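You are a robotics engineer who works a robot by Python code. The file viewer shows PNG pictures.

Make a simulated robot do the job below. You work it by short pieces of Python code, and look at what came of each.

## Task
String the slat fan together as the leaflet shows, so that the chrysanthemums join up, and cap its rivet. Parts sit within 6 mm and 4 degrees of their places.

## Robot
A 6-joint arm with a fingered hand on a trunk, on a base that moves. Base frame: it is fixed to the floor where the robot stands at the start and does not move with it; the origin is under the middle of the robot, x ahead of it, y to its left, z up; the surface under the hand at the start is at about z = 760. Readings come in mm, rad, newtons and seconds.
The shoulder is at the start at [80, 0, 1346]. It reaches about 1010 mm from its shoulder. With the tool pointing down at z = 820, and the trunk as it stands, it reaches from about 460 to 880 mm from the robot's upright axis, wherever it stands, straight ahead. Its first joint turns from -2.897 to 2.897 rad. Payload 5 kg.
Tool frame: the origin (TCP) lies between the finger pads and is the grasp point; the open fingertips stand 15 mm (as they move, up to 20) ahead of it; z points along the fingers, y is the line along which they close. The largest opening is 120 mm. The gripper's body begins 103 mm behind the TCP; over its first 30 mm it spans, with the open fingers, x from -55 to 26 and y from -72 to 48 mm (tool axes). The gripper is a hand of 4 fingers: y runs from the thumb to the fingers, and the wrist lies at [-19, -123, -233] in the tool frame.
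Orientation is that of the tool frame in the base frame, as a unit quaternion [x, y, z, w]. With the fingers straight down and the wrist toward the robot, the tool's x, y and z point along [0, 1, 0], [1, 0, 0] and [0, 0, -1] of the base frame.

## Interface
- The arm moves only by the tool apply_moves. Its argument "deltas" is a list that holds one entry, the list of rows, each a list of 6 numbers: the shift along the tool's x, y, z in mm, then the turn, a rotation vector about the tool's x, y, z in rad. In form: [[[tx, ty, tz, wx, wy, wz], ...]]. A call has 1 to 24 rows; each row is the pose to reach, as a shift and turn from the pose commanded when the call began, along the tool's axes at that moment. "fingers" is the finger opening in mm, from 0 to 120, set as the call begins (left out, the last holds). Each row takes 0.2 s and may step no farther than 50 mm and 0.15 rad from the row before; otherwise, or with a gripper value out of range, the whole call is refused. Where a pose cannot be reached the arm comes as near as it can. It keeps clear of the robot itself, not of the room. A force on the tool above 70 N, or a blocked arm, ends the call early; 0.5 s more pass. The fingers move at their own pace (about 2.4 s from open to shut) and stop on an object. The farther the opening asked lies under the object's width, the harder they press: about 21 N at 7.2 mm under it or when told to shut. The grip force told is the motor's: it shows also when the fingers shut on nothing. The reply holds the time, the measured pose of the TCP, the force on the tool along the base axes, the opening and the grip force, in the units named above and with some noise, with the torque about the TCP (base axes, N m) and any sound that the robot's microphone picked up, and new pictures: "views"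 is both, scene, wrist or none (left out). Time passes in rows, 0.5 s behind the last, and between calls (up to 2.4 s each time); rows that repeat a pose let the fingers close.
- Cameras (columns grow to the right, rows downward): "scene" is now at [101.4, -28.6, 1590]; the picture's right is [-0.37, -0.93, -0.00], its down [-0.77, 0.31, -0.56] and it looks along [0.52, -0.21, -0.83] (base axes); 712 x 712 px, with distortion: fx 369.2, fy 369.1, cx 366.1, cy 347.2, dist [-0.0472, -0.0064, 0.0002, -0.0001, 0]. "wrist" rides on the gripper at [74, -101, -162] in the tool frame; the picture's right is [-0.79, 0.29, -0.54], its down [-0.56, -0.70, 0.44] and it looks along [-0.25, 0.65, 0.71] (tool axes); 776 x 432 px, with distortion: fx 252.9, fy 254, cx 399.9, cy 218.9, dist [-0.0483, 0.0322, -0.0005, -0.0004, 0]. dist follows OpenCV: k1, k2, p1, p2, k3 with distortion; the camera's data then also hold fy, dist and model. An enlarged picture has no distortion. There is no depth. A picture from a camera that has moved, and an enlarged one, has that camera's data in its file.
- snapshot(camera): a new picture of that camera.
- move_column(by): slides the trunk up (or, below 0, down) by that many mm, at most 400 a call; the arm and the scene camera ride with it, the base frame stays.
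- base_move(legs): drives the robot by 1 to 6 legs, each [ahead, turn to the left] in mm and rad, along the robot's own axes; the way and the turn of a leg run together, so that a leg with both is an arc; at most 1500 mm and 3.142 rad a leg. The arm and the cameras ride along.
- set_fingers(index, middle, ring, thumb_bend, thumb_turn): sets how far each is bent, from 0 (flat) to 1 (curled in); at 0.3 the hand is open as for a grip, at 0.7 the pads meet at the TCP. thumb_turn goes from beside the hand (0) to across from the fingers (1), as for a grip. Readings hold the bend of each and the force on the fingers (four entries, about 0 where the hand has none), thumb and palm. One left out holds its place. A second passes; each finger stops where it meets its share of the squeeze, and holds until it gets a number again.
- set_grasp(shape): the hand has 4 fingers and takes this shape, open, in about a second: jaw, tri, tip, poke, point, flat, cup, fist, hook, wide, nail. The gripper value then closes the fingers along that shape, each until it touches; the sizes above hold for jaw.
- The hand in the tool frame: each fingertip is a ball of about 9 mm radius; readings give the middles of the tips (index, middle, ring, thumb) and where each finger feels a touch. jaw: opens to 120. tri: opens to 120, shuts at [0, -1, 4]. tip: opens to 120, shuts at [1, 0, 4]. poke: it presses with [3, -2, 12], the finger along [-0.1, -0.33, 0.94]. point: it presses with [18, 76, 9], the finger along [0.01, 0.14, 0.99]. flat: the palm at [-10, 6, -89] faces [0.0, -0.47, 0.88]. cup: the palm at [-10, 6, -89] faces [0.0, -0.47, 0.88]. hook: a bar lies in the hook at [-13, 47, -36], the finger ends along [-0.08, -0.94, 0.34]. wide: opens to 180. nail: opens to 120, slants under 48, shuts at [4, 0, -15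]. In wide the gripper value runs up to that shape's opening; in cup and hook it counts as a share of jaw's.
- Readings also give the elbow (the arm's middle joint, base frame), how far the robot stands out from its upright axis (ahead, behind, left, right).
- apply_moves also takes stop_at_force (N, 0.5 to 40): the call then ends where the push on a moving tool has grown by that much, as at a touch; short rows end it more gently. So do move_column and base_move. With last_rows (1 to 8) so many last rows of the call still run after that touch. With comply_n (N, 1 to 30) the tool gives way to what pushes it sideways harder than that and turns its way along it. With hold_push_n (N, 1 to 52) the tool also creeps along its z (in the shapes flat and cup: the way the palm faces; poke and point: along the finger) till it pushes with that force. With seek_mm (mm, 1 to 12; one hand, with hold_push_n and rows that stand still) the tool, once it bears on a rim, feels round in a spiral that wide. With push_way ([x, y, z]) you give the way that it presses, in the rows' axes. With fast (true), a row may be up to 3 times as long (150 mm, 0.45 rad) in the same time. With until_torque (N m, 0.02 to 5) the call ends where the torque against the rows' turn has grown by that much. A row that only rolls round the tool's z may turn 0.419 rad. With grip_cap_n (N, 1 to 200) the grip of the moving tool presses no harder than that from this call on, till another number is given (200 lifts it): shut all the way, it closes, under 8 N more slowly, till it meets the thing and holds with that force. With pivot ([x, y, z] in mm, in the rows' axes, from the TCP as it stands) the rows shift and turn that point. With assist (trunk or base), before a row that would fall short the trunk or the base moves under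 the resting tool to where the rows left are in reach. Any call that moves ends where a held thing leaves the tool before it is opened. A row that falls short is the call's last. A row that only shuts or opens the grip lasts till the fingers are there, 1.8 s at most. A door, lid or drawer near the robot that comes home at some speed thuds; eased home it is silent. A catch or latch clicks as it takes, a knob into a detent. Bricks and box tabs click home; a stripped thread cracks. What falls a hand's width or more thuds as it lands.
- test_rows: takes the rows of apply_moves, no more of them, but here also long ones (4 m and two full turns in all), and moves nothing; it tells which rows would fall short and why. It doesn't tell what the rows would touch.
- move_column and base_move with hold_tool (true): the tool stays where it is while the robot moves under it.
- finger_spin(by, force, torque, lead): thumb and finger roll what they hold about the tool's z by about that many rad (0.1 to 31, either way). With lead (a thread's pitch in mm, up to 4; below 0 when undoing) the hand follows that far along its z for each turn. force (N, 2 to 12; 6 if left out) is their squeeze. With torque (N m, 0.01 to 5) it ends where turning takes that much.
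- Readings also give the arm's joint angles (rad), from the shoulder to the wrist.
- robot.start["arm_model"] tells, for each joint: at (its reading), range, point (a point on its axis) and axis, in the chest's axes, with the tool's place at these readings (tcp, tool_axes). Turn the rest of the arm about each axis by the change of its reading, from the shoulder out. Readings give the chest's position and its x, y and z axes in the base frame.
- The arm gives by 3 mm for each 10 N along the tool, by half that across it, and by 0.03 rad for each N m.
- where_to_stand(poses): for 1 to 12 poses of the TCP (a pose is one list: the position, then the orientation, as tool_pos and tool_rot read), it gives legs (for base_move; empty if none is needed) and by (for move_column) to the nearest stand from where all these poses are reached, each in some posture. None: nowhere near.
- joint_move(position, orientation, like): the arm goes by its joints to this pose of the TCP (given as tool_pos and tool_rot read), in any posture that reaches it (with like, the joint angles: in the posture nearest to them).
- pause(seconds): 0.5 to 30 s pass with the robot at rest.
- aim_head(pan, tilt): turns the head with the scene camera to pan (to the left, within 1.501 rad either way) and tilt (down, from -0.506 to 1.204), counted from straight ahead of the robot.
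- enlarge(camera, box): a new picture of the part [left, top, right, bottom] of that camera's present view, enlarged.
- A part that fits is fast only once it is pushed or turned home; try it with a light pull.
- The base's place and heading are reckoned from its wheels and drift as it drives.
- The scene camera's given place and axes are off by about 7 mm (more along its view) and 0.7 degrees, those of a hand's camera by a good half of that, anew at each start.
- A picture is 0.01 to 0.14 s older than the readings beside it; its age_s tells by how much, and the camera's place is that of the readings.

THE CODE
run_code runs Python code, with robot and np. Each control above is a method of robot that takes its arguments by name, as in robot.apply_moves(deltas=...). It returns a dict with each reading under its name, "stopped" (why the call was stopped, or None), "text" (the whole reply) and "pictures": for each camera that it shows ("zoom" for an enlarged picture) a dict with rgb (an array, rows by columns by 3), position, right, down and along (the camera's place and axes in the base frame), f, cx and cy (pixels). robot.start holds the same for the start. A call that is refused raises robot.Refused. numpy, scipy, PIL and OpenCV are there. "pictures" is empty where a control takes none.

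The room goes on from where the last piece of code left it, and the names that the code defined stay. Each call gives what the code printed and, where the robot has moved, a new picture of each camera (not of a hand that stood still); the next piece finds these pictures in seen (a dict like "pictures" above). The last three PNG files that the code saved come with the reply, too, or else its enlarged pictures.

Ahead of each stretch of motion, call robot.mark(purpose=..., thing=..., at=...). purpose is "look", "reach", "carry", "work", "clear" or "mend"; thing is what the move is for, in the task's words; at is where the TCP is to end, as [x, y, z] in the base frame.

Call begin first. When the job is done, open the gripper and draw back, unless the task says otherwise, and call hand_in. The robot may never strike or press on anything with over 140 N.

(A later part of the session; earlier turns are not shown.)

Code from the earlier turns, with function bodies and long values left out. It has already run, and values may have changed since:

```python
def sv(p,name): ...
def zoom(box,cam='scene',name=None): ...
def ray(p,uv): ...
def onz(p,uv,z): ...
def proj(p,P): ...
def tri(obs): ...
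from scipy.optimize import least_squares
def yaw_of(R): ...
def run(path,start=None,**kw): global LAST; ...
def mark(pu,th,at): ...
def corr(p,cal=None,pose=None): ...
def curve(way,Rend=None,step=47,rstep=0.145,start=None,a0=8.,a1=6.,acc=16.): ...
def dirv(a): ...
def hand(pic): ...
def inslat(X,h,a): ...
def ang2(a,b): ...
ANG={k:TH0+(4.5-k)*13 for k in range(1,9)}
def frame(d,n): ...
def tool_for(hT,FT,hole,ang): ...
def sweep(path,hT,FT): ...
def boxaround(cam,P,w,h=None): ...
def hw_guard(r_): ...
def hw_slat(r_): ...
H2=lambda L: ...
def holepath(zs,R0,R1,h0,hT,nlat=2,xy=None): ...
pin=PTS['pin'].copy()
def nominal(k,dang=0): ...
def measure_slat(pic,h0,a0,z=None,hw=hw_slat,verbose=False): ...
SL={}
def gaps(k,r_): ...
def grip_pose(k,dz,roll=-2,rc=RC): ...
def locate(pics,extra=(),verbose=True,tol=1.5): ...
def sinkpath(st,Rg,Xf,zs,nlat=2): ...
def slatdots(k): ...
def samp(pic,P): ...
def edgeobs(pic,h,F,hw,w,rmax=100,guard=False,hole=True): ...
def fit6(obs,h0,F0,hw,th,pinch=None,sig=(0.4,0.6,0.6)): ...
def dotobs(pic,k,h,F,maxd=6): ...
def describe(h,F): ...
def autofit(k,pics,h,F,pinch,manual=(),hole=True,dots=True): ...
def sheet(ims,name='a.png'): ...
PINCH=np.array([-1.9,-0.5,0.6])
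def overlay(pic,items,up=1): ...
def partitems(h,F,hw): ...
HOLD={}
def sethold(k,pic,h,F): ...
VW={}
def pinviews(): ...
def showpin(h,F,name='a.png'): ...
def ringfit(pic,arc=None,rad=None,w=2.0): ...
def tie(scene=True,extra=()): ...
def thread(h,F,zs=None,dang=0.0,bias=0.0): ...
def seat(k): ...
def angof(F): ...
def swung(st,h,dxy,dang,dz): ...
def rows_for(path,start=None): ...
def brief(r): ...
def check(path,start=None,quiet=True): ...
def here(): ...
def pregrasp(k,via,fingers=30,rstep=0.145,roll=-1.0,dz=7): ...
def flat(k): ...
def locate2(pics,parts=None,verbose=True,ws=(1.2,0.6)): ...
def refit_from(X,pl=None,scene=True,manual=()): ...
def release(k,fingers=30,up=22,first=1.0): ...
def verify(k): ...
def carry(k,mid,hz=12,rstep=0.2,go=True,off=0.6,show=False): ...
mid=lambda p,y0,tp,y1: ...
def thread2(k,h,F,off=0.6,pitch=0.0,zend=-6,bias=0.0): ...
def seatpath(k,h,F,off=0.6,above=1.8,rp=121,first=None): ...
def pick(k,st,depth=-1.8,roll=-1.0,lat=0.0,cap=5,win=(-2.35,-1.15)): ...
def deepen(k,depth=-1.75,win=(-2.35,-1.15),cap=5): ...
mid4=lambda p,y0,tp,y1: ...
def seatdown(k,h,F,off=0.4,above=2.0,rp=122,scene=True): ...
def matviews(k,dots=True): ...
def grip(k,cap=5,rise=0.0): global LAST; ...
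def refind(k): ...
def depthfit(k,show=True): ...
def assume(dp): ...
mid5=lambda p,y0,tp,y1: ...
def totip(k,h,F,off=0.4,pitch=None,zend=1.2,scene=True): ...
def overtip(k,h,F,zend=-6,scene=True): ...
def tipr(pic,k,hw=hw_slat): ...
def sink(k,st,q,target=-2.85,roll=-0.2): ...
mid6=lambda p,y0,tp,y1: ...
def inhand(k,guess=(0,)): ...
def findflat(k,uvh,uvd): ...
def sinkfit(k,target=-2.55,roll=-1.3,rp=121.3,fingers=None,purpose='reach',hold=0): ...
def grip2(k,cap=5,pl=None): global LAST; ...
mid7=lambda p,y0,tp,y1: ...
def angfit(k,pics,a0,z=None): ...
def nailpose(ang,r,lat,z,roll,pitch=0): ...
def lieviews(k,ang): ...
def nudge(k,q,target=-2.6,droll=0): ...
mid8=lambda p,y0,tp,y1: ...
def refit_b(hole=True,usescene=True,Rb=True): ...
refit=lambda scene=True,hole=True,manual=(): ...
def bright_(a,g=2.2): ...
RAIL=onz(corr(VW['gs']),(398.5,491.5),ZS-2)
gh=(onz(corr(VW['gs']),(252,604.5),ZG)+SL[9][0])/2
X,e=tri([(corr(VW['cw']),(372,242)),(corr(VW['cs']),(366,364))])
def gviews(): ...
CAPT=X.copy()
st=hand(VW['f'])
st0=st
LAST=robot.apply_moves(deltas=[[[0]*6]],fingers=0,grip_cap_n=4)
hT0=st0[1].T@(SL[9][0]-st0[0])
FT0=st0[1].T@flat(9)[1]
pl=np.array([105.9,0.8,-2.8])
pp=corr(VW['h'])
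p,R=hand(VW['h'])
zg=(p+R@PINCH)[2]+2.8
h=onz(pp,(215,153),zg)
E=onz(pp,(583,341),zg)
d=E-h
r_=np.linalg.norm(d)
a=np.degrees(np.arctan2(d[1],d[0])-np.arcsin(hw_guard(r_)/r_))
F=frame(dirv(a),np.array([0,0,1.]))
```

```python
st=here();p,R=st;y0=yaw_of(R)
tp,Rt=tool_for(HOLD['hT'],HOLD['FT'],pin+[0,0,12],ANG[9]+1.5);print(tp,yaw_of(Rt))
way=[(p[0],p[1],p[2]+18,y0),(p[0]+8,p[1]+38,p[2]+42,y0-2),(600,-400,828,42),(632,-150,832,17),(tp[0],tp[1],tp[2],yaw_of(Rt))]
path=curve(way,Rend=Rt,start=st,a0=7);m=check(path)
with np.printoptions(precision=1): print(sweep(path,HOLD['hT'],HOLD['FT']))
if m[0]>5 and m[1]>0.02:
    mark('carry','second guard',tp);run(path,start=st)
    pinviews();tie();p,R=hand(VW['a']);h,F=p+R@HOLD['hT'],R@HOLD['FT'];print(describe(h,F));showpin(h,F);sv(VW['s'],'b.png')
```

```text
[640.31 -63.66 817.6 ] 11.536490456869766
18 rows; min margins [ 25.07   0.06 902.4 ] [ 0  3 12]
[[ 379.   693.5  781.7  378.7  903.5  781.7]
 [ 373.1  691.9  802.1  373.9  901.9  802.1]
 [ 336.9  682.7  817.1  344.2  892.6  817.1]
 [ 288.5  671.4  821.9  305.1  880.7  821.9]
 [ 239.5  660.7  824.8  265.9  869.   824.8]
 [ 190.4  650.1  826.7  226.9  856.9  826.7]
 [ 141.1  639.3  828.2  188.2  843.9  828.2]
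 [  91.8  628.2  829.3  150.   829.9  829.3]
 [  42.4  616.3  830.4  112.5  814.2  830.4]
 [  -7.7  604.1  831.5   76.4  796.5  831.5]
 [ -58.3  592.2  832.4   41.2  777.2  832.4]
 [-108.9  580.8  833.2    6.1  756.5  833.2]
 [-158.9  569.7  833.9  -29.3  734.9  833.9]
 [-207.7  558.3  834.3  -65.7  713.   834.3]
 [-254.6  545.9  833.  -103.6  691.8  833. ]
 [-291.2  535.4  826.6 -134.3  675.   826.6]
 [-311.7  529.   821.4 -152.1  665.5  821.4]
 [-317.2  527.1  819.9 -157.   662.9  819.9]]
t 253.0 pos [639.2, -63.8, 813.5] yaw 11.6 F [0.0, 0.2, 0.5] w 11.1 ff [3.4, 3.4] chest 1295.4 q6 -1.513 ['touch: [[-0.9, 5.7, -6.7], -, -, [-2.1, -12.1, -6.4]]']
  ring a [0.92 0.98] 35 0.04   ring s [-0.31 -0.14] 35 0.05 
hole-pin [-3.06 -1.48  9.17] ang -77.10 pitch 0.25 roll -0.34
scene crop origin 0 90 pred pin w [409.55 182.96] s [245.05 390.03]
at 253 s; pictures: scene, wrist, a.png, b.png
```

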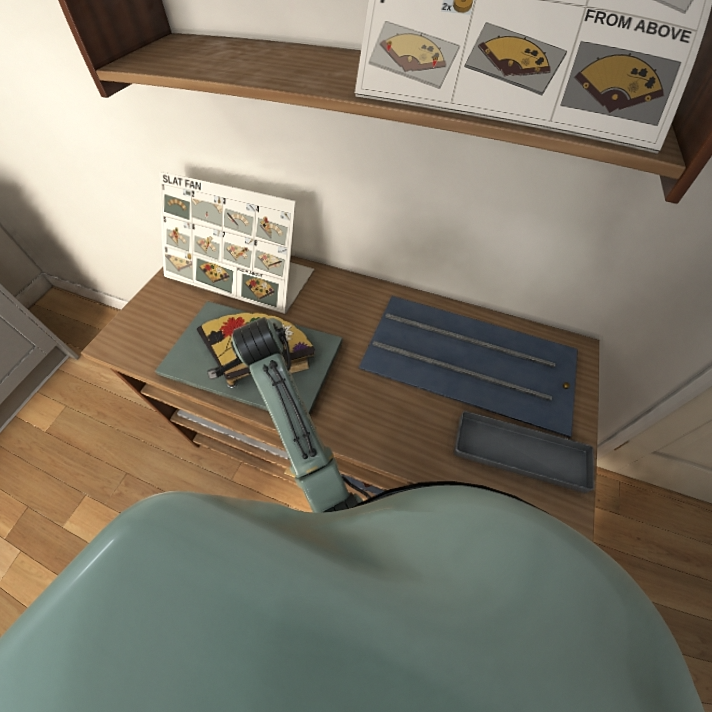

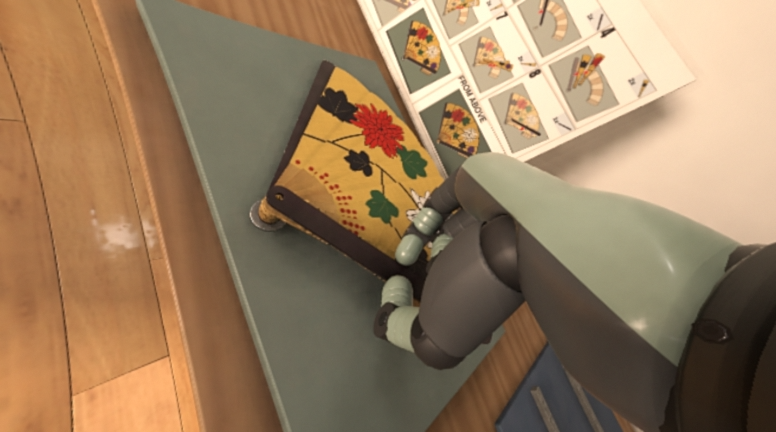

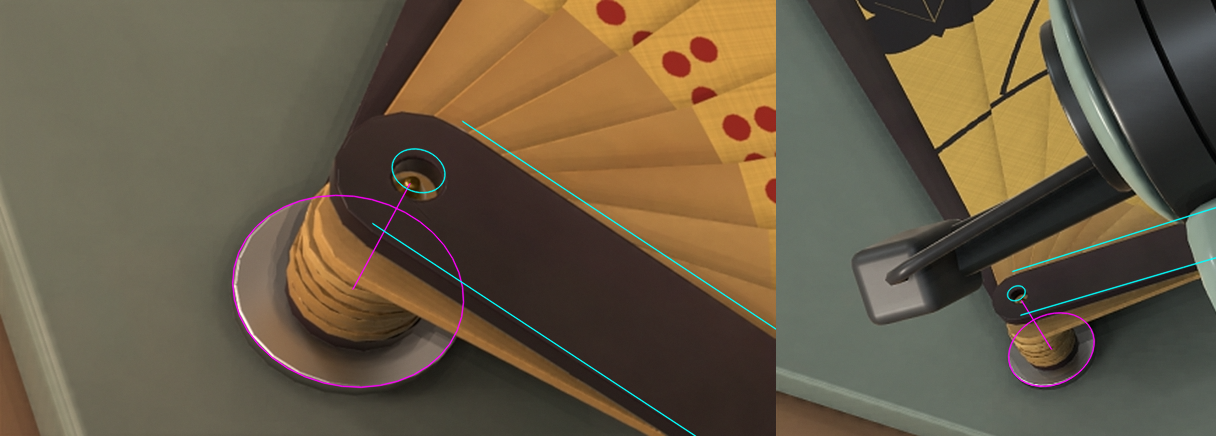

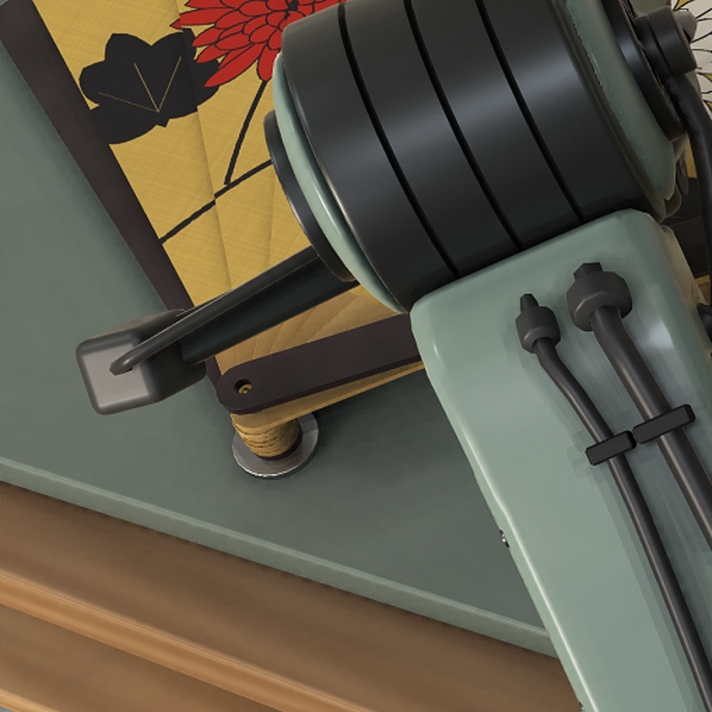

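```python
def refit_g(uva=None,uvs=None,show=True,sigz=1.0):
    p,R=hand(VW['a']);h0,F0=p+R@HOLD['hT'],R@HOLD['FT'];P=p+R@PINCH
    rays=[(ray(corr(VW['a']),uva),0.07)]+([(ray(corr(VW['s']),uvs),0.15)] if uvs is not None else [])
    def f(X): return np.r_[np.concatenate([np.cross(X-o,v)/s_ for (o,v),s_ in rays]),(F0.T@(X-h0))/np.array([0.3,1.0,sigz])]
    s=least_squares(f,h0);h=s.x;d=(P-F0@np.r_[0,HOLD['pl'][1:]])-h;d/=np.linalg.norm(d);y=F0[:,1]-d*(d@F0[:,1]);y/=np.linalg.norm(y);F=np.c_[d,y,np.cross(d,y)]
    print(describe(h,F),'res',s.fun,'in hand',R.T@(h-p))
    if show: showpin(h,F)
    return h,F
VW['s2']=zoom(boxaround('scene',pin,40));sv(VW['s2'],'b.png')
print(tri([(corr(VW['a']),(416,178)),(corr(VW['s']),(243,386.5))])[0]-pin)
h,F=refit_g((416,178),(243,386.5))
sv({'rgb':bright_(VW['a']['rgb'],1.8)},'c.png')
```

```text
[-1.52 -0.94  4.6 ]
hole-pin [-2.92 -1.61  7.24] ang -77.16 pitch 1.29 roll -0.34 res [ 0.41 -0.8   0.04 -1.18  1.78 -0.13  0.47  0.12 -1.93] in hand [104.09  -5.36  -6.72]
scene crop origin 0 90 pred pin w [409.55 182.96] s [245.05 390.03]
at 253 s; pictures: b.png, a.png, c.png
```

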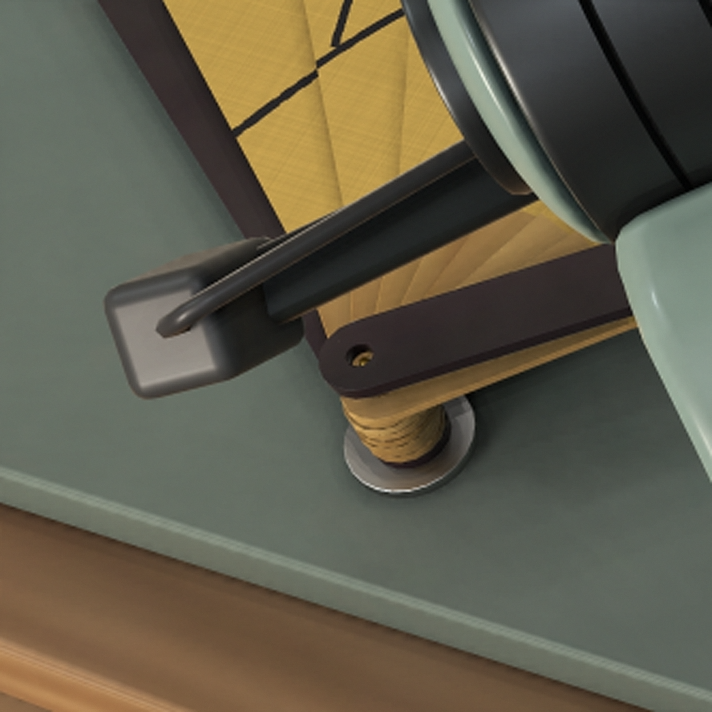

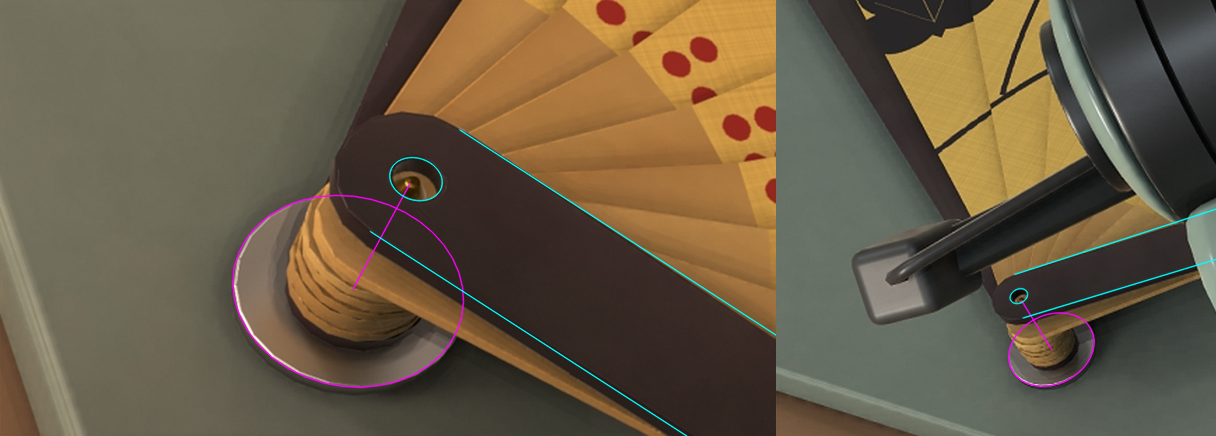

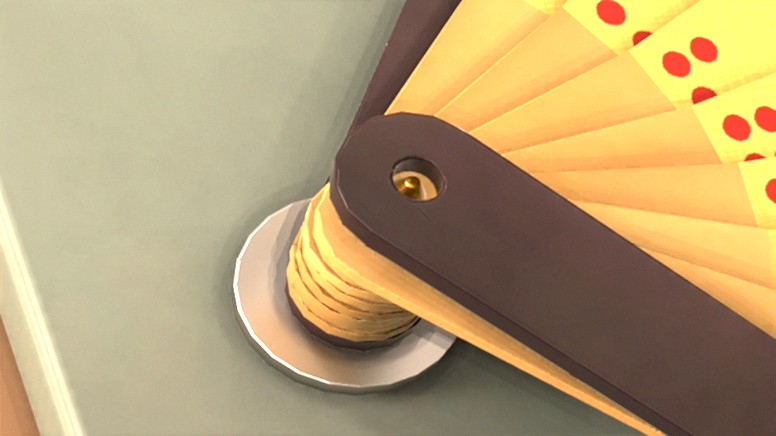

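```python
print(tri([(corr(VW['a']),(417.5,179.5)),(corr(VW['s2']),(359,357))])[0]-pin)
VW['s']=VW['s2'];h,F=refit_g((417.5,179.5),(359,357),show=False)
sethold(9,VW['a'],h,F);st=hand(VW['a']);p,R=st;z0=(h-pin)[2]
path=holepath([z0-0.8,z0-2,3.6,2.4],R,R,h,R.T@(h-p),nlat=2)
mark('carry','second guard',path[-1][0]);run(path,start=st,stop_at_force=2.5)
def gpin():
    pinviews();tie();VW['s']=zoom(boxaround('scene',pin,40));p,R=hand(VW['a']);h,F=p+R@HOLD['hT'],R@HOLD['FT'];print('pred',describe(h,F),proj(corr(VW['a']),h)[0],proj(corr(VW['s']),h)[0])
    sheet([bright_(VW['a']['rgb'],1.8),bright_(VW['s']['rgb'],1.6)[140:576,140:580]]);return h,F
h,F=gpin()
```

```text
[-2.57 -1.4   6.22]
hole-pin [-3.19 -1.84  7.66] ang -76.99 pitch 1.06 roll -0.34 res [-0.52 -1.39 -0.59  0.45  2.93  1.31  1.03 -0.2  -1.51] in hand [103.89  -5.69  -7.12]
t 254.1 pos [643.0, -61.7, 809.5] yaw 11.9 F [0.0, 0.1, 0.2] w 10.5 ff [3.5, 3.5] chest 1295.4 q6 -1.496 ['touch: [[-0.8, 6.5, -6.6], -, -, [-3.6, -11.0, -5.7]]']
  ring a [1.15 0.57] 35 0.05   ring s [-0.04  0.05] 35 0.05 
pred hole-pin [ 0.43 -0.01  2.38] ang -76.88 pitch 1.05 roll -0.19 [422.6  167.44] [359.71 353.11]
at 254 s; pictures: scene, wrist, a.png
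```

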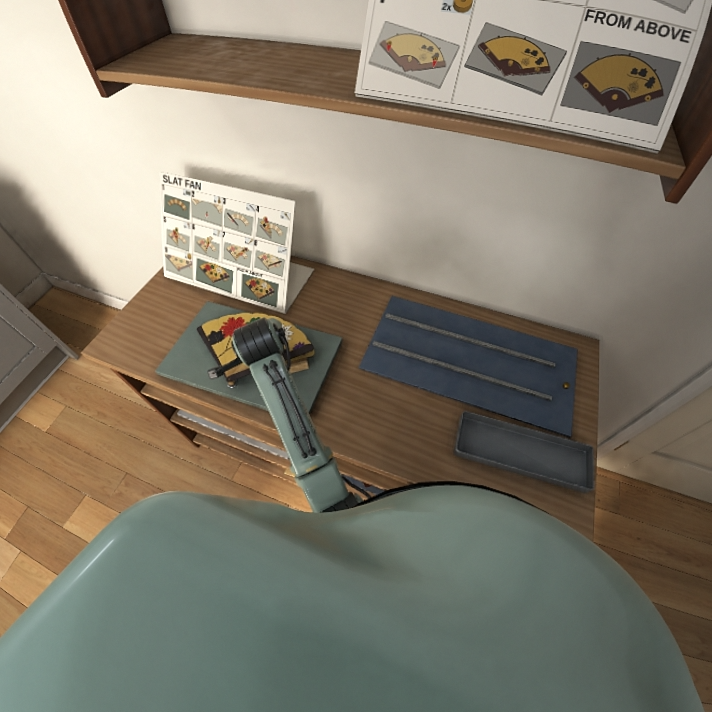

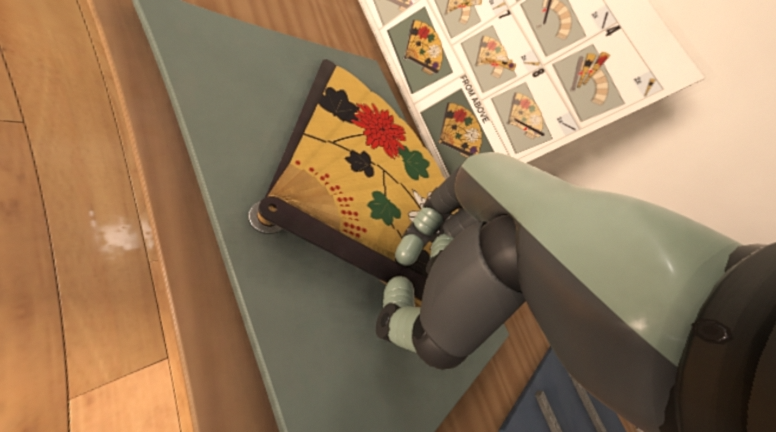

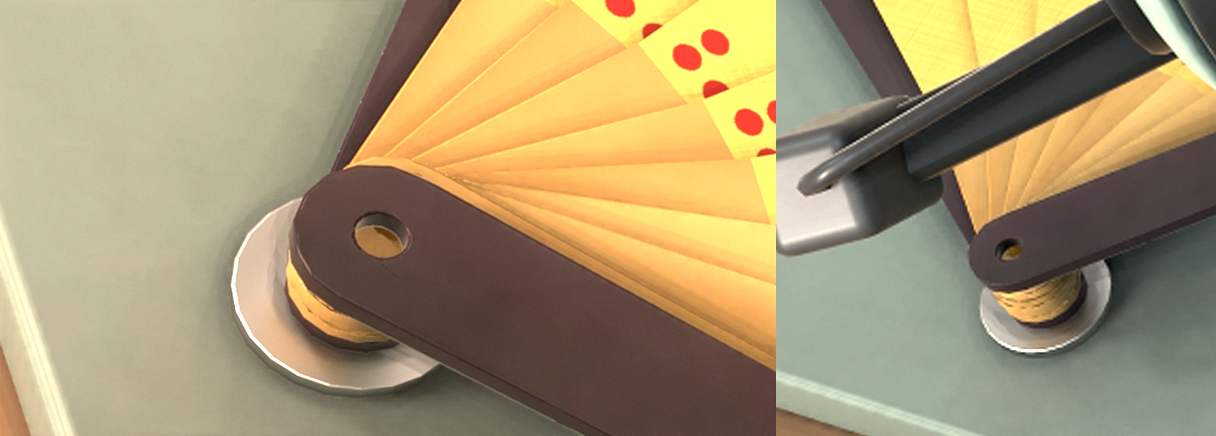

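```python
print(tri([(corr(VW['a']),(382,234.5)),(corr(VW['s']),(373,389))])[0]-pin)
def refit_g(uva=None,uvs=None,show=True,sig=(0.3,5,1.5)):
    p,R=hand(VW['a']);h0,F0=p+R@HOLD['hT'],R@HOLD['FT'];P=p+R@PINCH
    rays=[(ray(corr(VW['a']),uva),0.07)]+([(ray(corr(VW['s']),uvs),0.15)] if uvs is not None else []);Q=P-F0@np.r_[0,HOLD['pl'][1:]];L0=np.linalg.norm(Q-h0)
    def f(X): return np.r_[np.concatenate([np.cross(X-o,v)/s_ for (o,v),s_ in rays]),(np.linalg.norm(Q-X)-L0)/sig[0],(F0.T@(X-h0))[1:]/np.array(sig[1:])]
    s=least_squares(f,h0);h=s.x;d=Q-h;d/=np.linalg.norm(d);y=F0[:,1]-d*(d@F0[:,1]);y/=np.linalg.norm(y);F=np.c_[d,y,np.cross(d,y)]
    print(describe(h,F),'res',s.fun,'in hand',R.T@(h-p))
    if show: showpin(h,F)
    return h,F
h,F=refit_g((382,234.5),(373,389))
z=zoom(boxaround('scene',pin+170*dirv(-74),50));sv({'rgb':overlay(z,partitems(h,F,hw_guard))},'b.png')
VW['f']=zoom([345,215,475,335],'wrist');sv({'rgb':bright_(overlay(VW['f'],partitems(h,F,hw_guard)),1.6)},'c.png')
```

```text
[-8.18 -3.29  2.55]
hole-pin [-7.83 -3.13  1.89] ang -72.12 pitch 1.33 roll -0.31 res [-0.8  -0.12 -0.41  0.58 -0.08  0.33 -2.61 -1.75 -0.36] in hand [102.59 -14.39  -6.22]
scene crop origin 103 61 pred pin w [413.92 179.36] s [363.21 361.12]
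at 254 s; pictures: a.png, b.png, c.png
```

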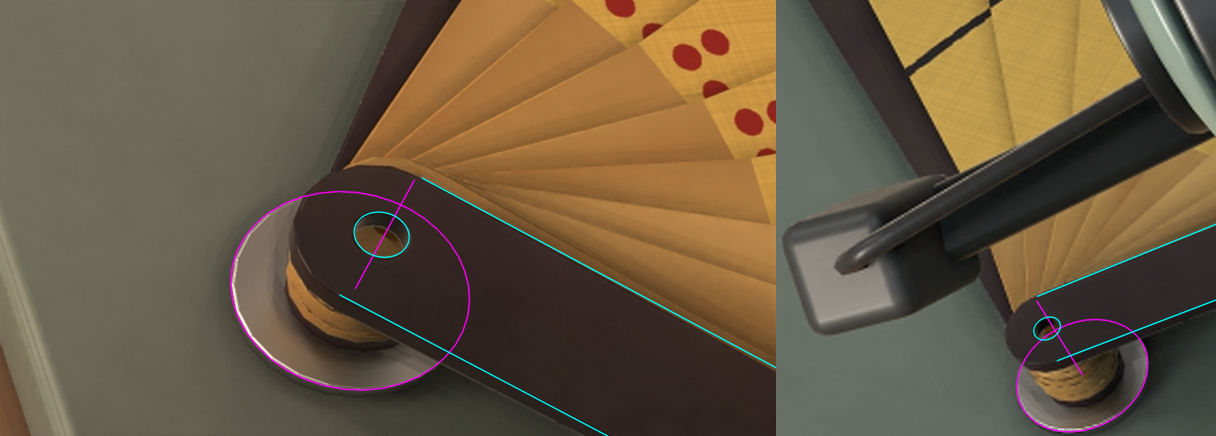

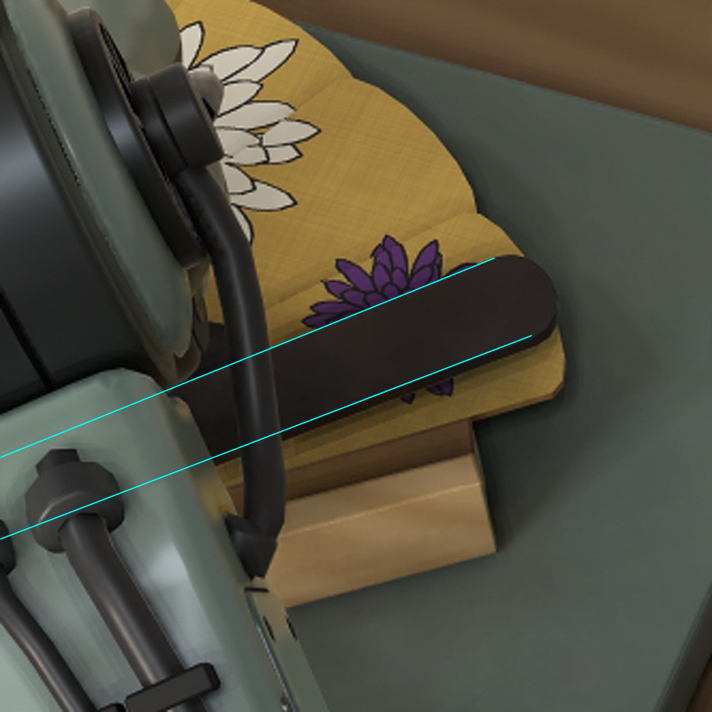

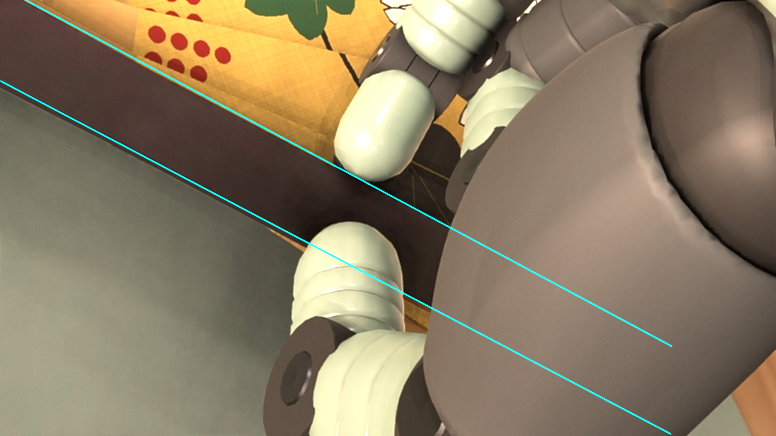

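```python
sethold(9,VW['a'],h,F);h2_,F2_=gpin()
```

```text
ring a [ 0.04 -0.03] 35 0.05   ring s [ 0.01 -0.01] 35 0.05 
pred hole-pin [-7.86 -3.1   1.88] ang -72.12 pitch 1.32 roll -0.31 [381.46 246.4 ] [373.46 389.12]
at 254 s; pictures: a.png
```

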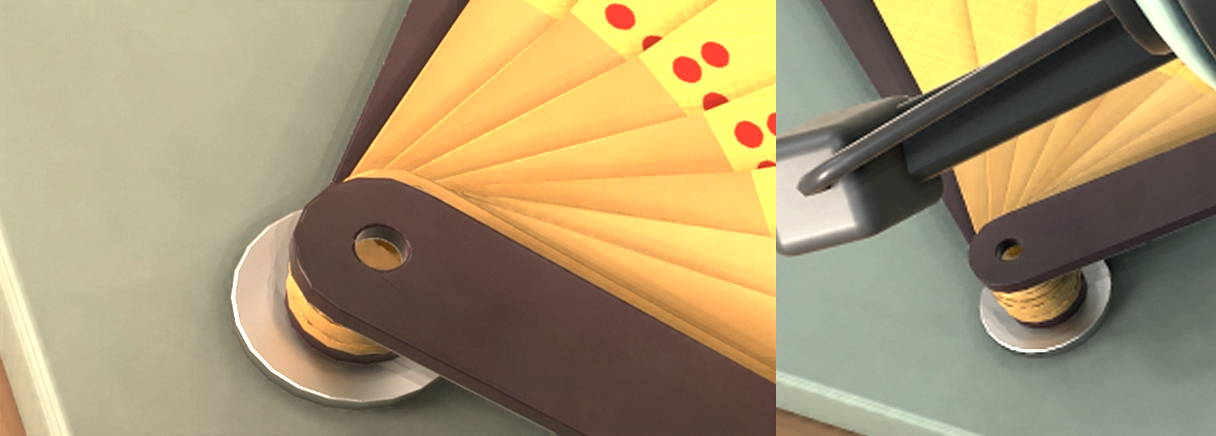

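```python
st=hand(VW['a']);h,F=h2_,F2_;a=np.degrees(np.arctan2(F[1,0],F[0,0]));dang=ANG[9]+1.5-a;tot=(pin-h)[:2];z0=(h-pin)[2]
path=[swung(st,h,t*tot,t*dang,z-z0) for t,z in ((0,4.5),(0.25,5.5),(0.75,5.5),(1,5.2),(1,4.6))]
mark('carry','second guard',path[-1][0]);run(path,start=st)
h,F=gpin()
```

```text
t 255.3 pos [641.5, -61.0, 811.4] yaw 6.7 F [0.3, 1.1, -0.3] w 10.5 ff [3.7, 3.6] chest 1295.4 q6 -1.518 ['touch: [[-1.0, 6.9, -7.2], -, -, [-3.7, -11.2, -6.0]]']
  ring a [1.44 0.51] 35 0.05   ring s [-0.16 -0.15] 35 0.05 
pred hole-pin [-0.49 -0.43  5.55] ang -77.26 pitch 1.17 roll -0.18 [424.88 160.22] [356.39 348.6 ]
at 255 s; pictures: scene, wrist, a.png
```

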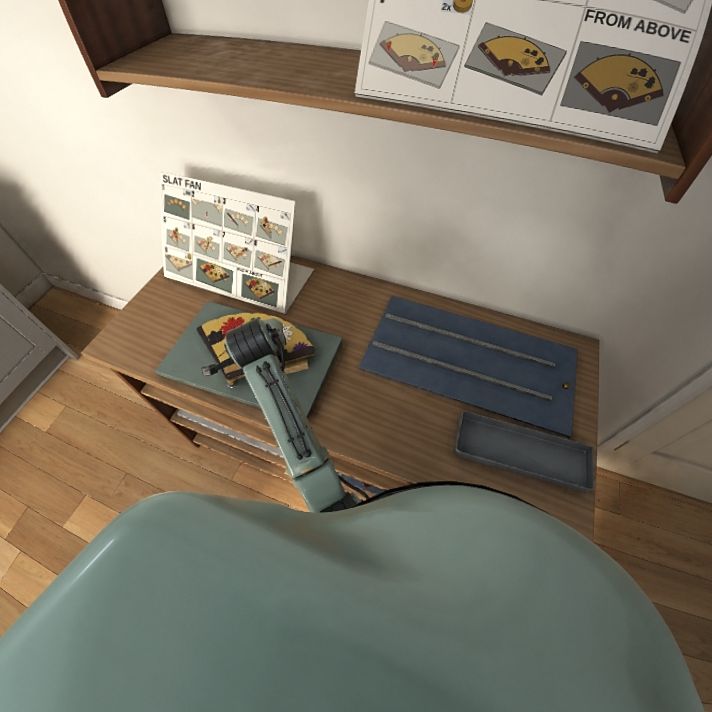

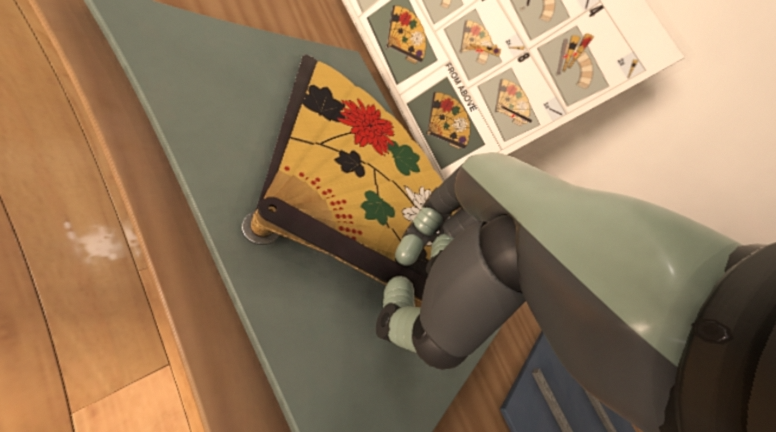

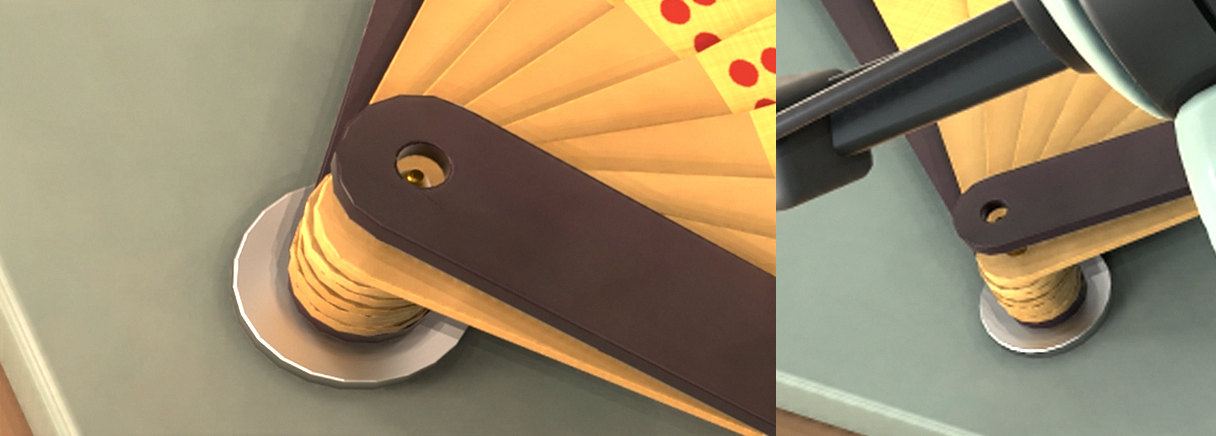

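```python
print(tri([(corr(VW['a']),(423,165)),(corr(VW['s']),(357,351.5))])[0]-pin)
h,F=refit_g((423,165),(357,351.5),show=False,sig=(0.5,1.0,1.0));sethold(9,VW['a'],h,F);st=hand(VW['a']);p,R=st;z0=(h-pin)[2];dxy=0.7*(pin-h)[:2]
path=[swung(st,h,dxy,0,z-z0) for z in (z0-0.7,2.6,0.5,-1.5,-3)]
mark('carry','second guard',path[-1][0]);run(path,start=st,stop_at_force=2.5)
h,F=gpin()
```

```text
[-1.07 -0.62  5.51]
hole-pin [-0.98 -0.62  5.41] ang -76.98 pitch 1.25 roll -0.18 res [-0.25 -0.25 -0.16  0.41  0.56  0.46 -0.16 -0.52 -0.14] in hand [102.46 -14.89  -6.06]
t 256.7 pos [642.5, -61.4, 802.1] yaw 6.7 F [-0.4, 0.6, 0.0] w 10.5 ff [4.2, 4.0] chest 1295.4 q6 -1.492 ['touch: [[0.7, 7.1, -7.6], -, -, [-2.4, -10.7, -6.0]]']
  ring a [0.62 0.88] 35 0.04   ring s [-0.03 -0.02] 35 0.05 
pred hole-pin [-0.78 -1.08 -4.04] ang -76.94 pitch 1.33 roll -0.28 [403.8  207.69] [375.15 374.02]
at 257 s; pictures: scene, wrist, a.png
```

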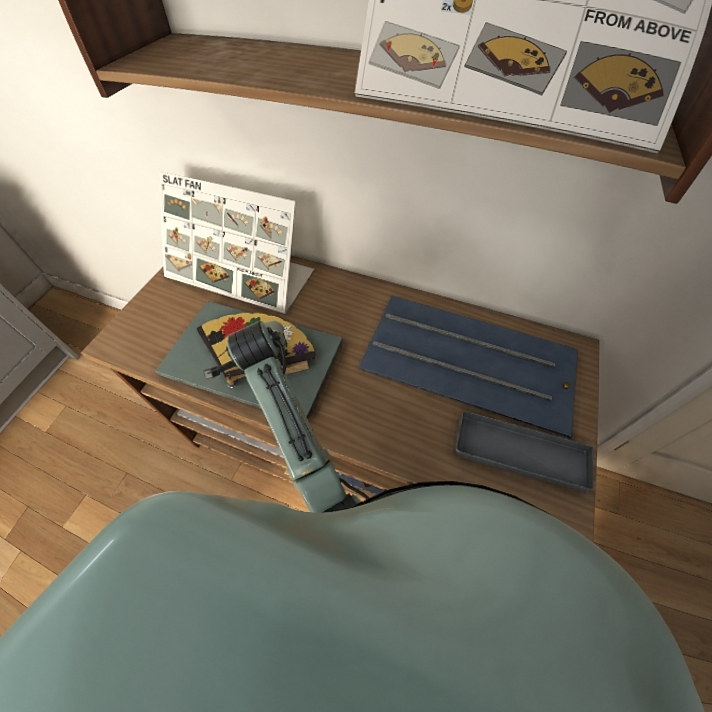

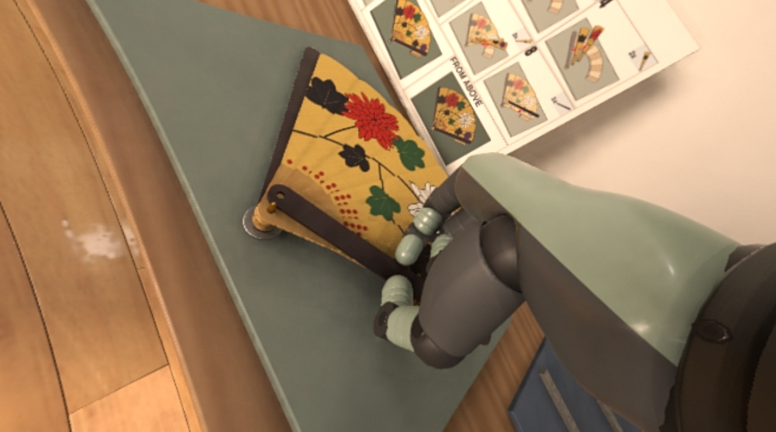

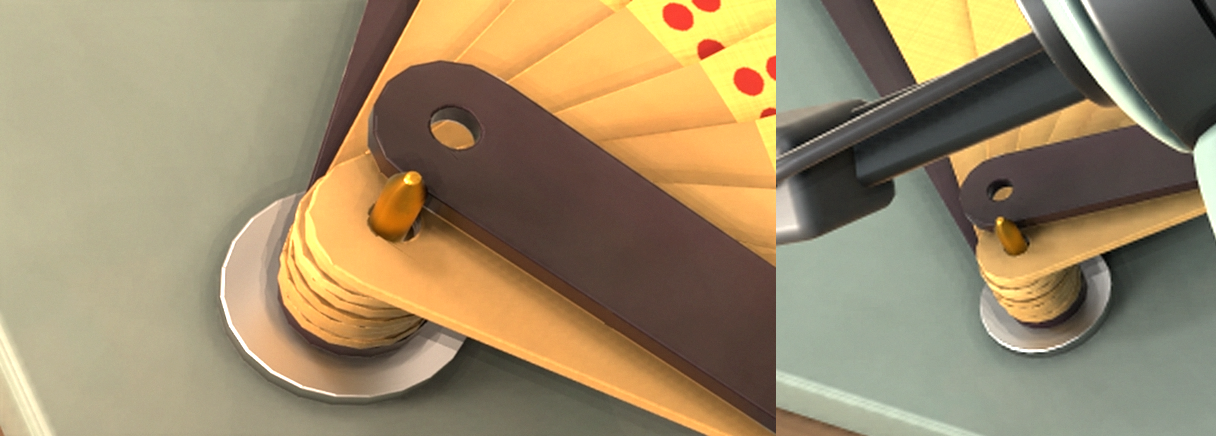

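```python
print(tri([(corr(VW['a']),(457,128)),(corr(VW['s']),(364,330))])[0]-pin)
h,F=refit_g((457,128),(364,330),sig=(0.5,6,1.5));print(LAST['fingertips'],LAST['gripper_force'],LAST['bend'])
```

```text
[ 9.45  1.54 -3.29]
hole-pin [ 9.48  1.45 -3.11] ang -82.65 pitch 0.82 roll -0.19 res [-0.1  -0.92 -0.22  0.42  1.89  0.93  1.31  1.76  0.66] in hand [103.69  -4.45  -7.45]
scene crop origin 103 60 pred pin w [409.46 179.18] s [363.54 360.93]
[[5.4, 14.0, -14.5], [-11.2, -4.0, -65.8], [-33.0, -7.7, -73.9], [3.9, -18.5, -16.3]] 3.8 [0.74, 0.98, 1.0, 0.48, 1.0]
at 257 s; pictures: a.png
```

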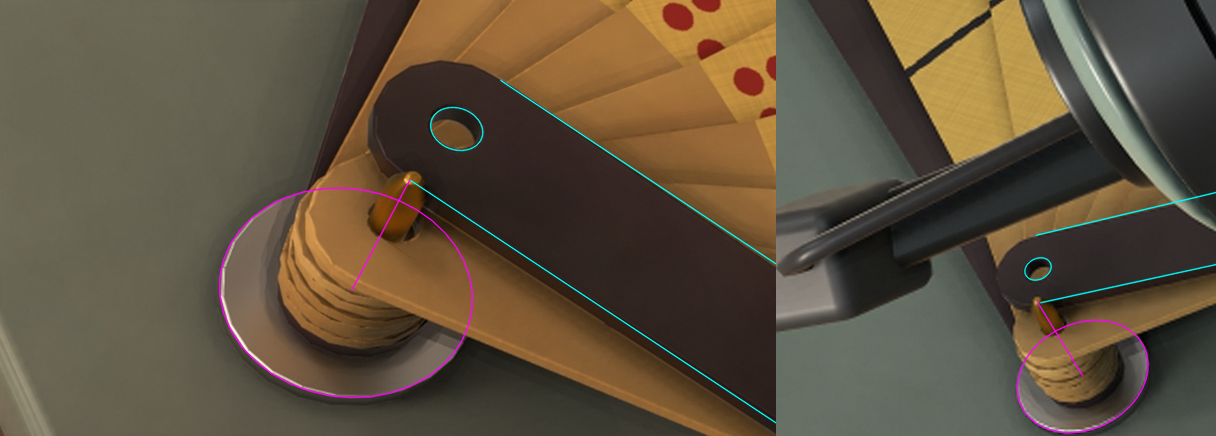

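```python
sethold(9,VW['a'],h,F);st=hand(VW['a']);a=np.degrees(np.arctan2(F[1,0],F[0,0]));dang=ANG[9]+1.5-a-0.4;tot=(pin-h)[:2]*0.92;z0=(h-pin)[2]
path=[swung(st,h,t*tot,t*dang,z-z0) for t,z in ((-0.04,1),(0,4.8),(0.3,5.6),(0.8,5.3),(1,4.6))]
mark('mend','second guard',path[-1][0]);run(path,start=st)
h,F=gpin();A1=VW['a']
LAST=robot.pause(seconds=1.0);brief(LAST);h,F=gpin()
sheet([bright_(A1['rgb'],1.8),bright_(VW['a']['rgb'],1.8)],'b.png')
```

```text
t 258.0 pos [641.4, -60.0, 810.7] yaw 11.6 F [-0.3, 0.2, -0.4] w 10.5 ff [4.1, 4.1] chest 1295.4 q6 -1.499 ['touch: [[-1.2, 6.6, -7.1], -, -, [-1.7, -10.3, -6.7]]']
  ring a [1.01 1.65] 35 0.05   ring s [-0.13 -0.13] 35 0.05 
pred hole-pin [1.1  1.41 4.05] ang -77.74 pitch 0.94 roll -0.11 [413.01 140.5 ] [350.42 346.43]
t 259.0 pos [641.4, -60.1, 810.8] yaw 11.6 F [0.1, -0.7, 0.0] w 10.4 ff [4.2, 4.2] chest 1295.4 q6 -1.501 ['mean force: [0.12, 0.03, 0.18]', 'touch: [[-0.6, 7.2, -7.2], -, -, [-3.9, -10.7, -6.5]]']
  ring a [1.12 1.63] 33 0.04   ring s [-0.01  0.02] 35 0.05 
pred hole-pin [1.09 1.33 4.22] ang -77.77 pitch 0.89 roll -0.12 [419.61 140.5 ] [350.15 346.16]
at 259 s; pictures: scene, wrist, a.png, b.png
```

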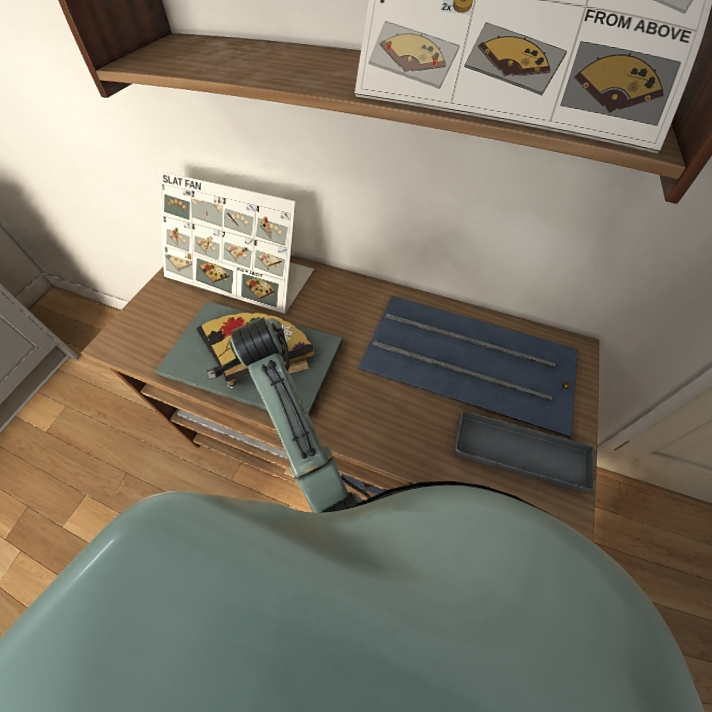

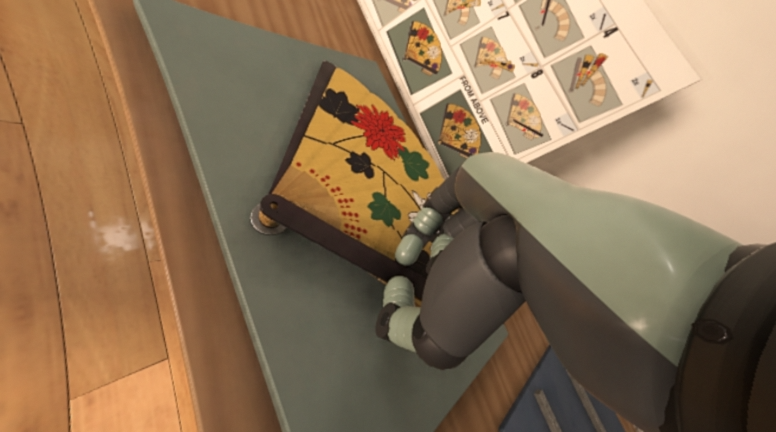

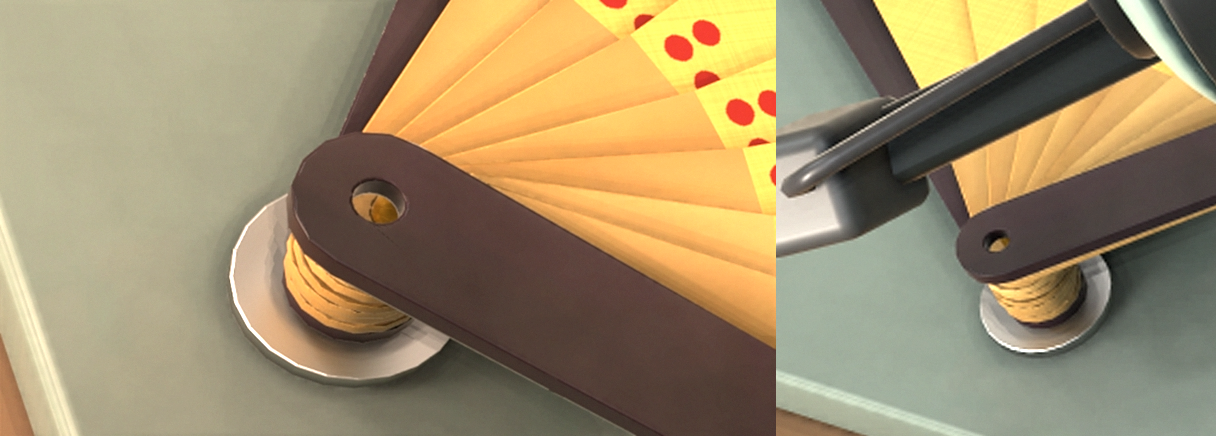

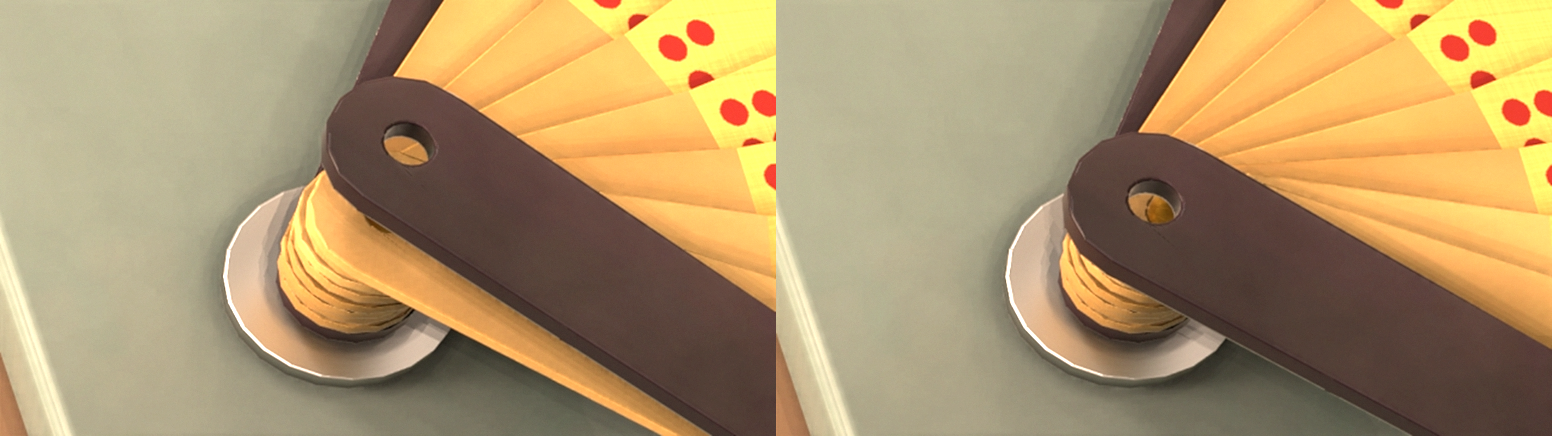

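```python
print(tri([(corr(VW['a']),(379,202)),(corr(VW['s']),(361,382))])[0]-pin)
h,F=refit_g((379,202),(361,382),show=False,sig=(0.5,6,1.0));sethold(9,VW['a'],h,F)
def quick(h,F,zend=-2.5):
    st=hand(VW['a']);z0=(h-pin)[2];dxy=(pin-h)[:2]
    path=[swung(st,h,dxy,0,z-z0) for z in (max(z0,4.2),3.4,0,zend)]
    mark('carry','second guard',path[-1][0]);run(path,start=st);return gpin()
h,F=quick(h,F)
```

```text
[-6.88 -1.26  3.62]
hole-pin [-6.88 -1.35  3.77] ang -73.22 pitch 1.14 roll -0.21 res [-0.51 -0.59 -0.37  0.66  1.19  0.83 -1.18 -1.39 -0.48] in hand [102.72 -12.77  -6.64]
t 260.0 pos [649.2, -59.0, 805.2] yaw 11.6 F [-0.2, 0.2, -0.5] w 10.4 ff [4.2, 4.2] chest 1295.4 q6 -1.477 ['touch: [[-0.9, 8.0, -6.6], -, -, [-3.7, -11.2, -7.0]]']
  ring a [1.5  1.33] 35 0.04   ring s [-0.06  0.01] 35 0.05 
pred hole-pin [ 0.41  0.03 -1.85] ang -73.14 pitch 1.20 roll -0.24 [409.14 177.34] [366.23 364.2 ]
at 260 s; pictures: scene, wrist, a.png
```

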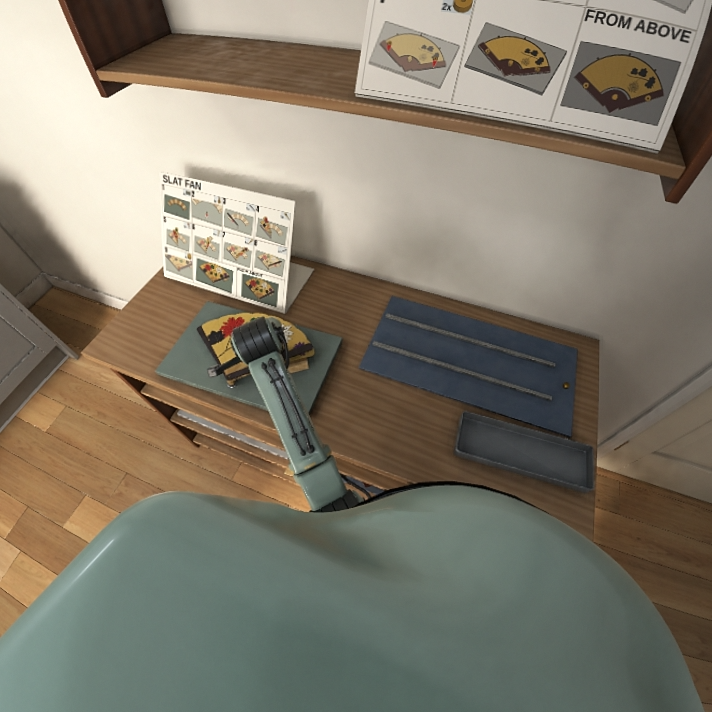

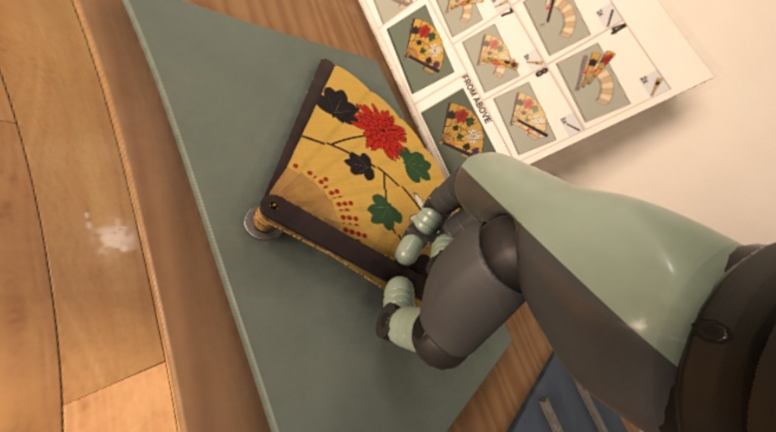

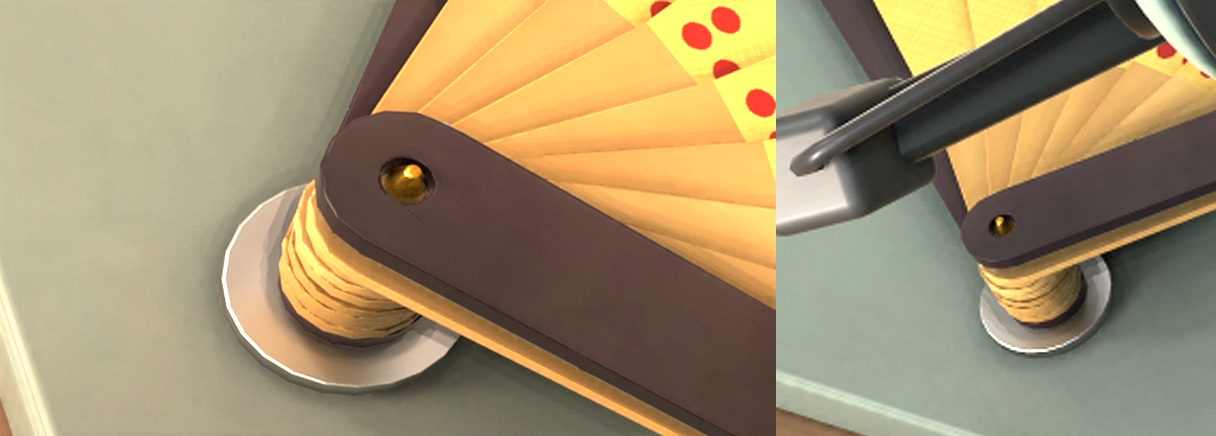

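```python
h,F=refit_g((406,180),(366,365),show=False,sig=(0.5,1,0.7));sethold(9,VW['a'],h,F);st=hand(VW['a'])
a=np.degrees(np.arctan2(F[1,0],F[0,0]));dang=ANG[9]+0.4-a;D=h[2]+106*F[2,0]-(seat(9)+1.0);dxy=0.5*(pin-h)[:2];print(dang,D)
path=[swung(st,h,dxy,t*dang,-d*D) for t,d in ((0.05,0.3),(0.3,0.55),(0.62,0.72),(0.88,0.82),(1,0.9),(1,1))]
mark('carry','second guard',path[-1][0]);run(path,start=st,stop_at_force=2)
h,F=gpin()
z=zoom(boxaround('scene',pin+170*dirv(-78),50));VW['e']=z;sheet([overlay(z,partitems(*nominal(9),hw_guard)),bright_(z['rgb'],1.6)],'b.png')
```

```text
hole-pin [-0.14 -0.06 -1.57] ang -72.84 pitch 1.04 roll -0.25 res [-0.03  0.5   0.09  0.16 -1.01 -0.25  0.12 -0.55  0.41] in hand [102.72 -13.34  -6.91]
-5.5119721106045745 6.551196741505009
t 261.9 pos [639.3, -62.1, 799.8] yaw 6.2 F [0.1, -1.8, 3.4] w 4.7 ff [0.0, 0.0] chest 1295.4 q6 -1.489 ["stopped in row 6: the force on the tool changed by as much as was asked; the commanded pose now lies on the row's line, as far along as the tool got"]
  ring a [1.16 2.67] 35 0.04   ring s [-0.01  0.05] 35 0.05 
pred hole-pin [-0.09 -0.9  -6.04] ang -78.41 pitch 0.86 roll -0.16 [393.99 192.07] [376.5  375.41]
at 263 s; pictures: scene, wrist, a.png, b.png
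```

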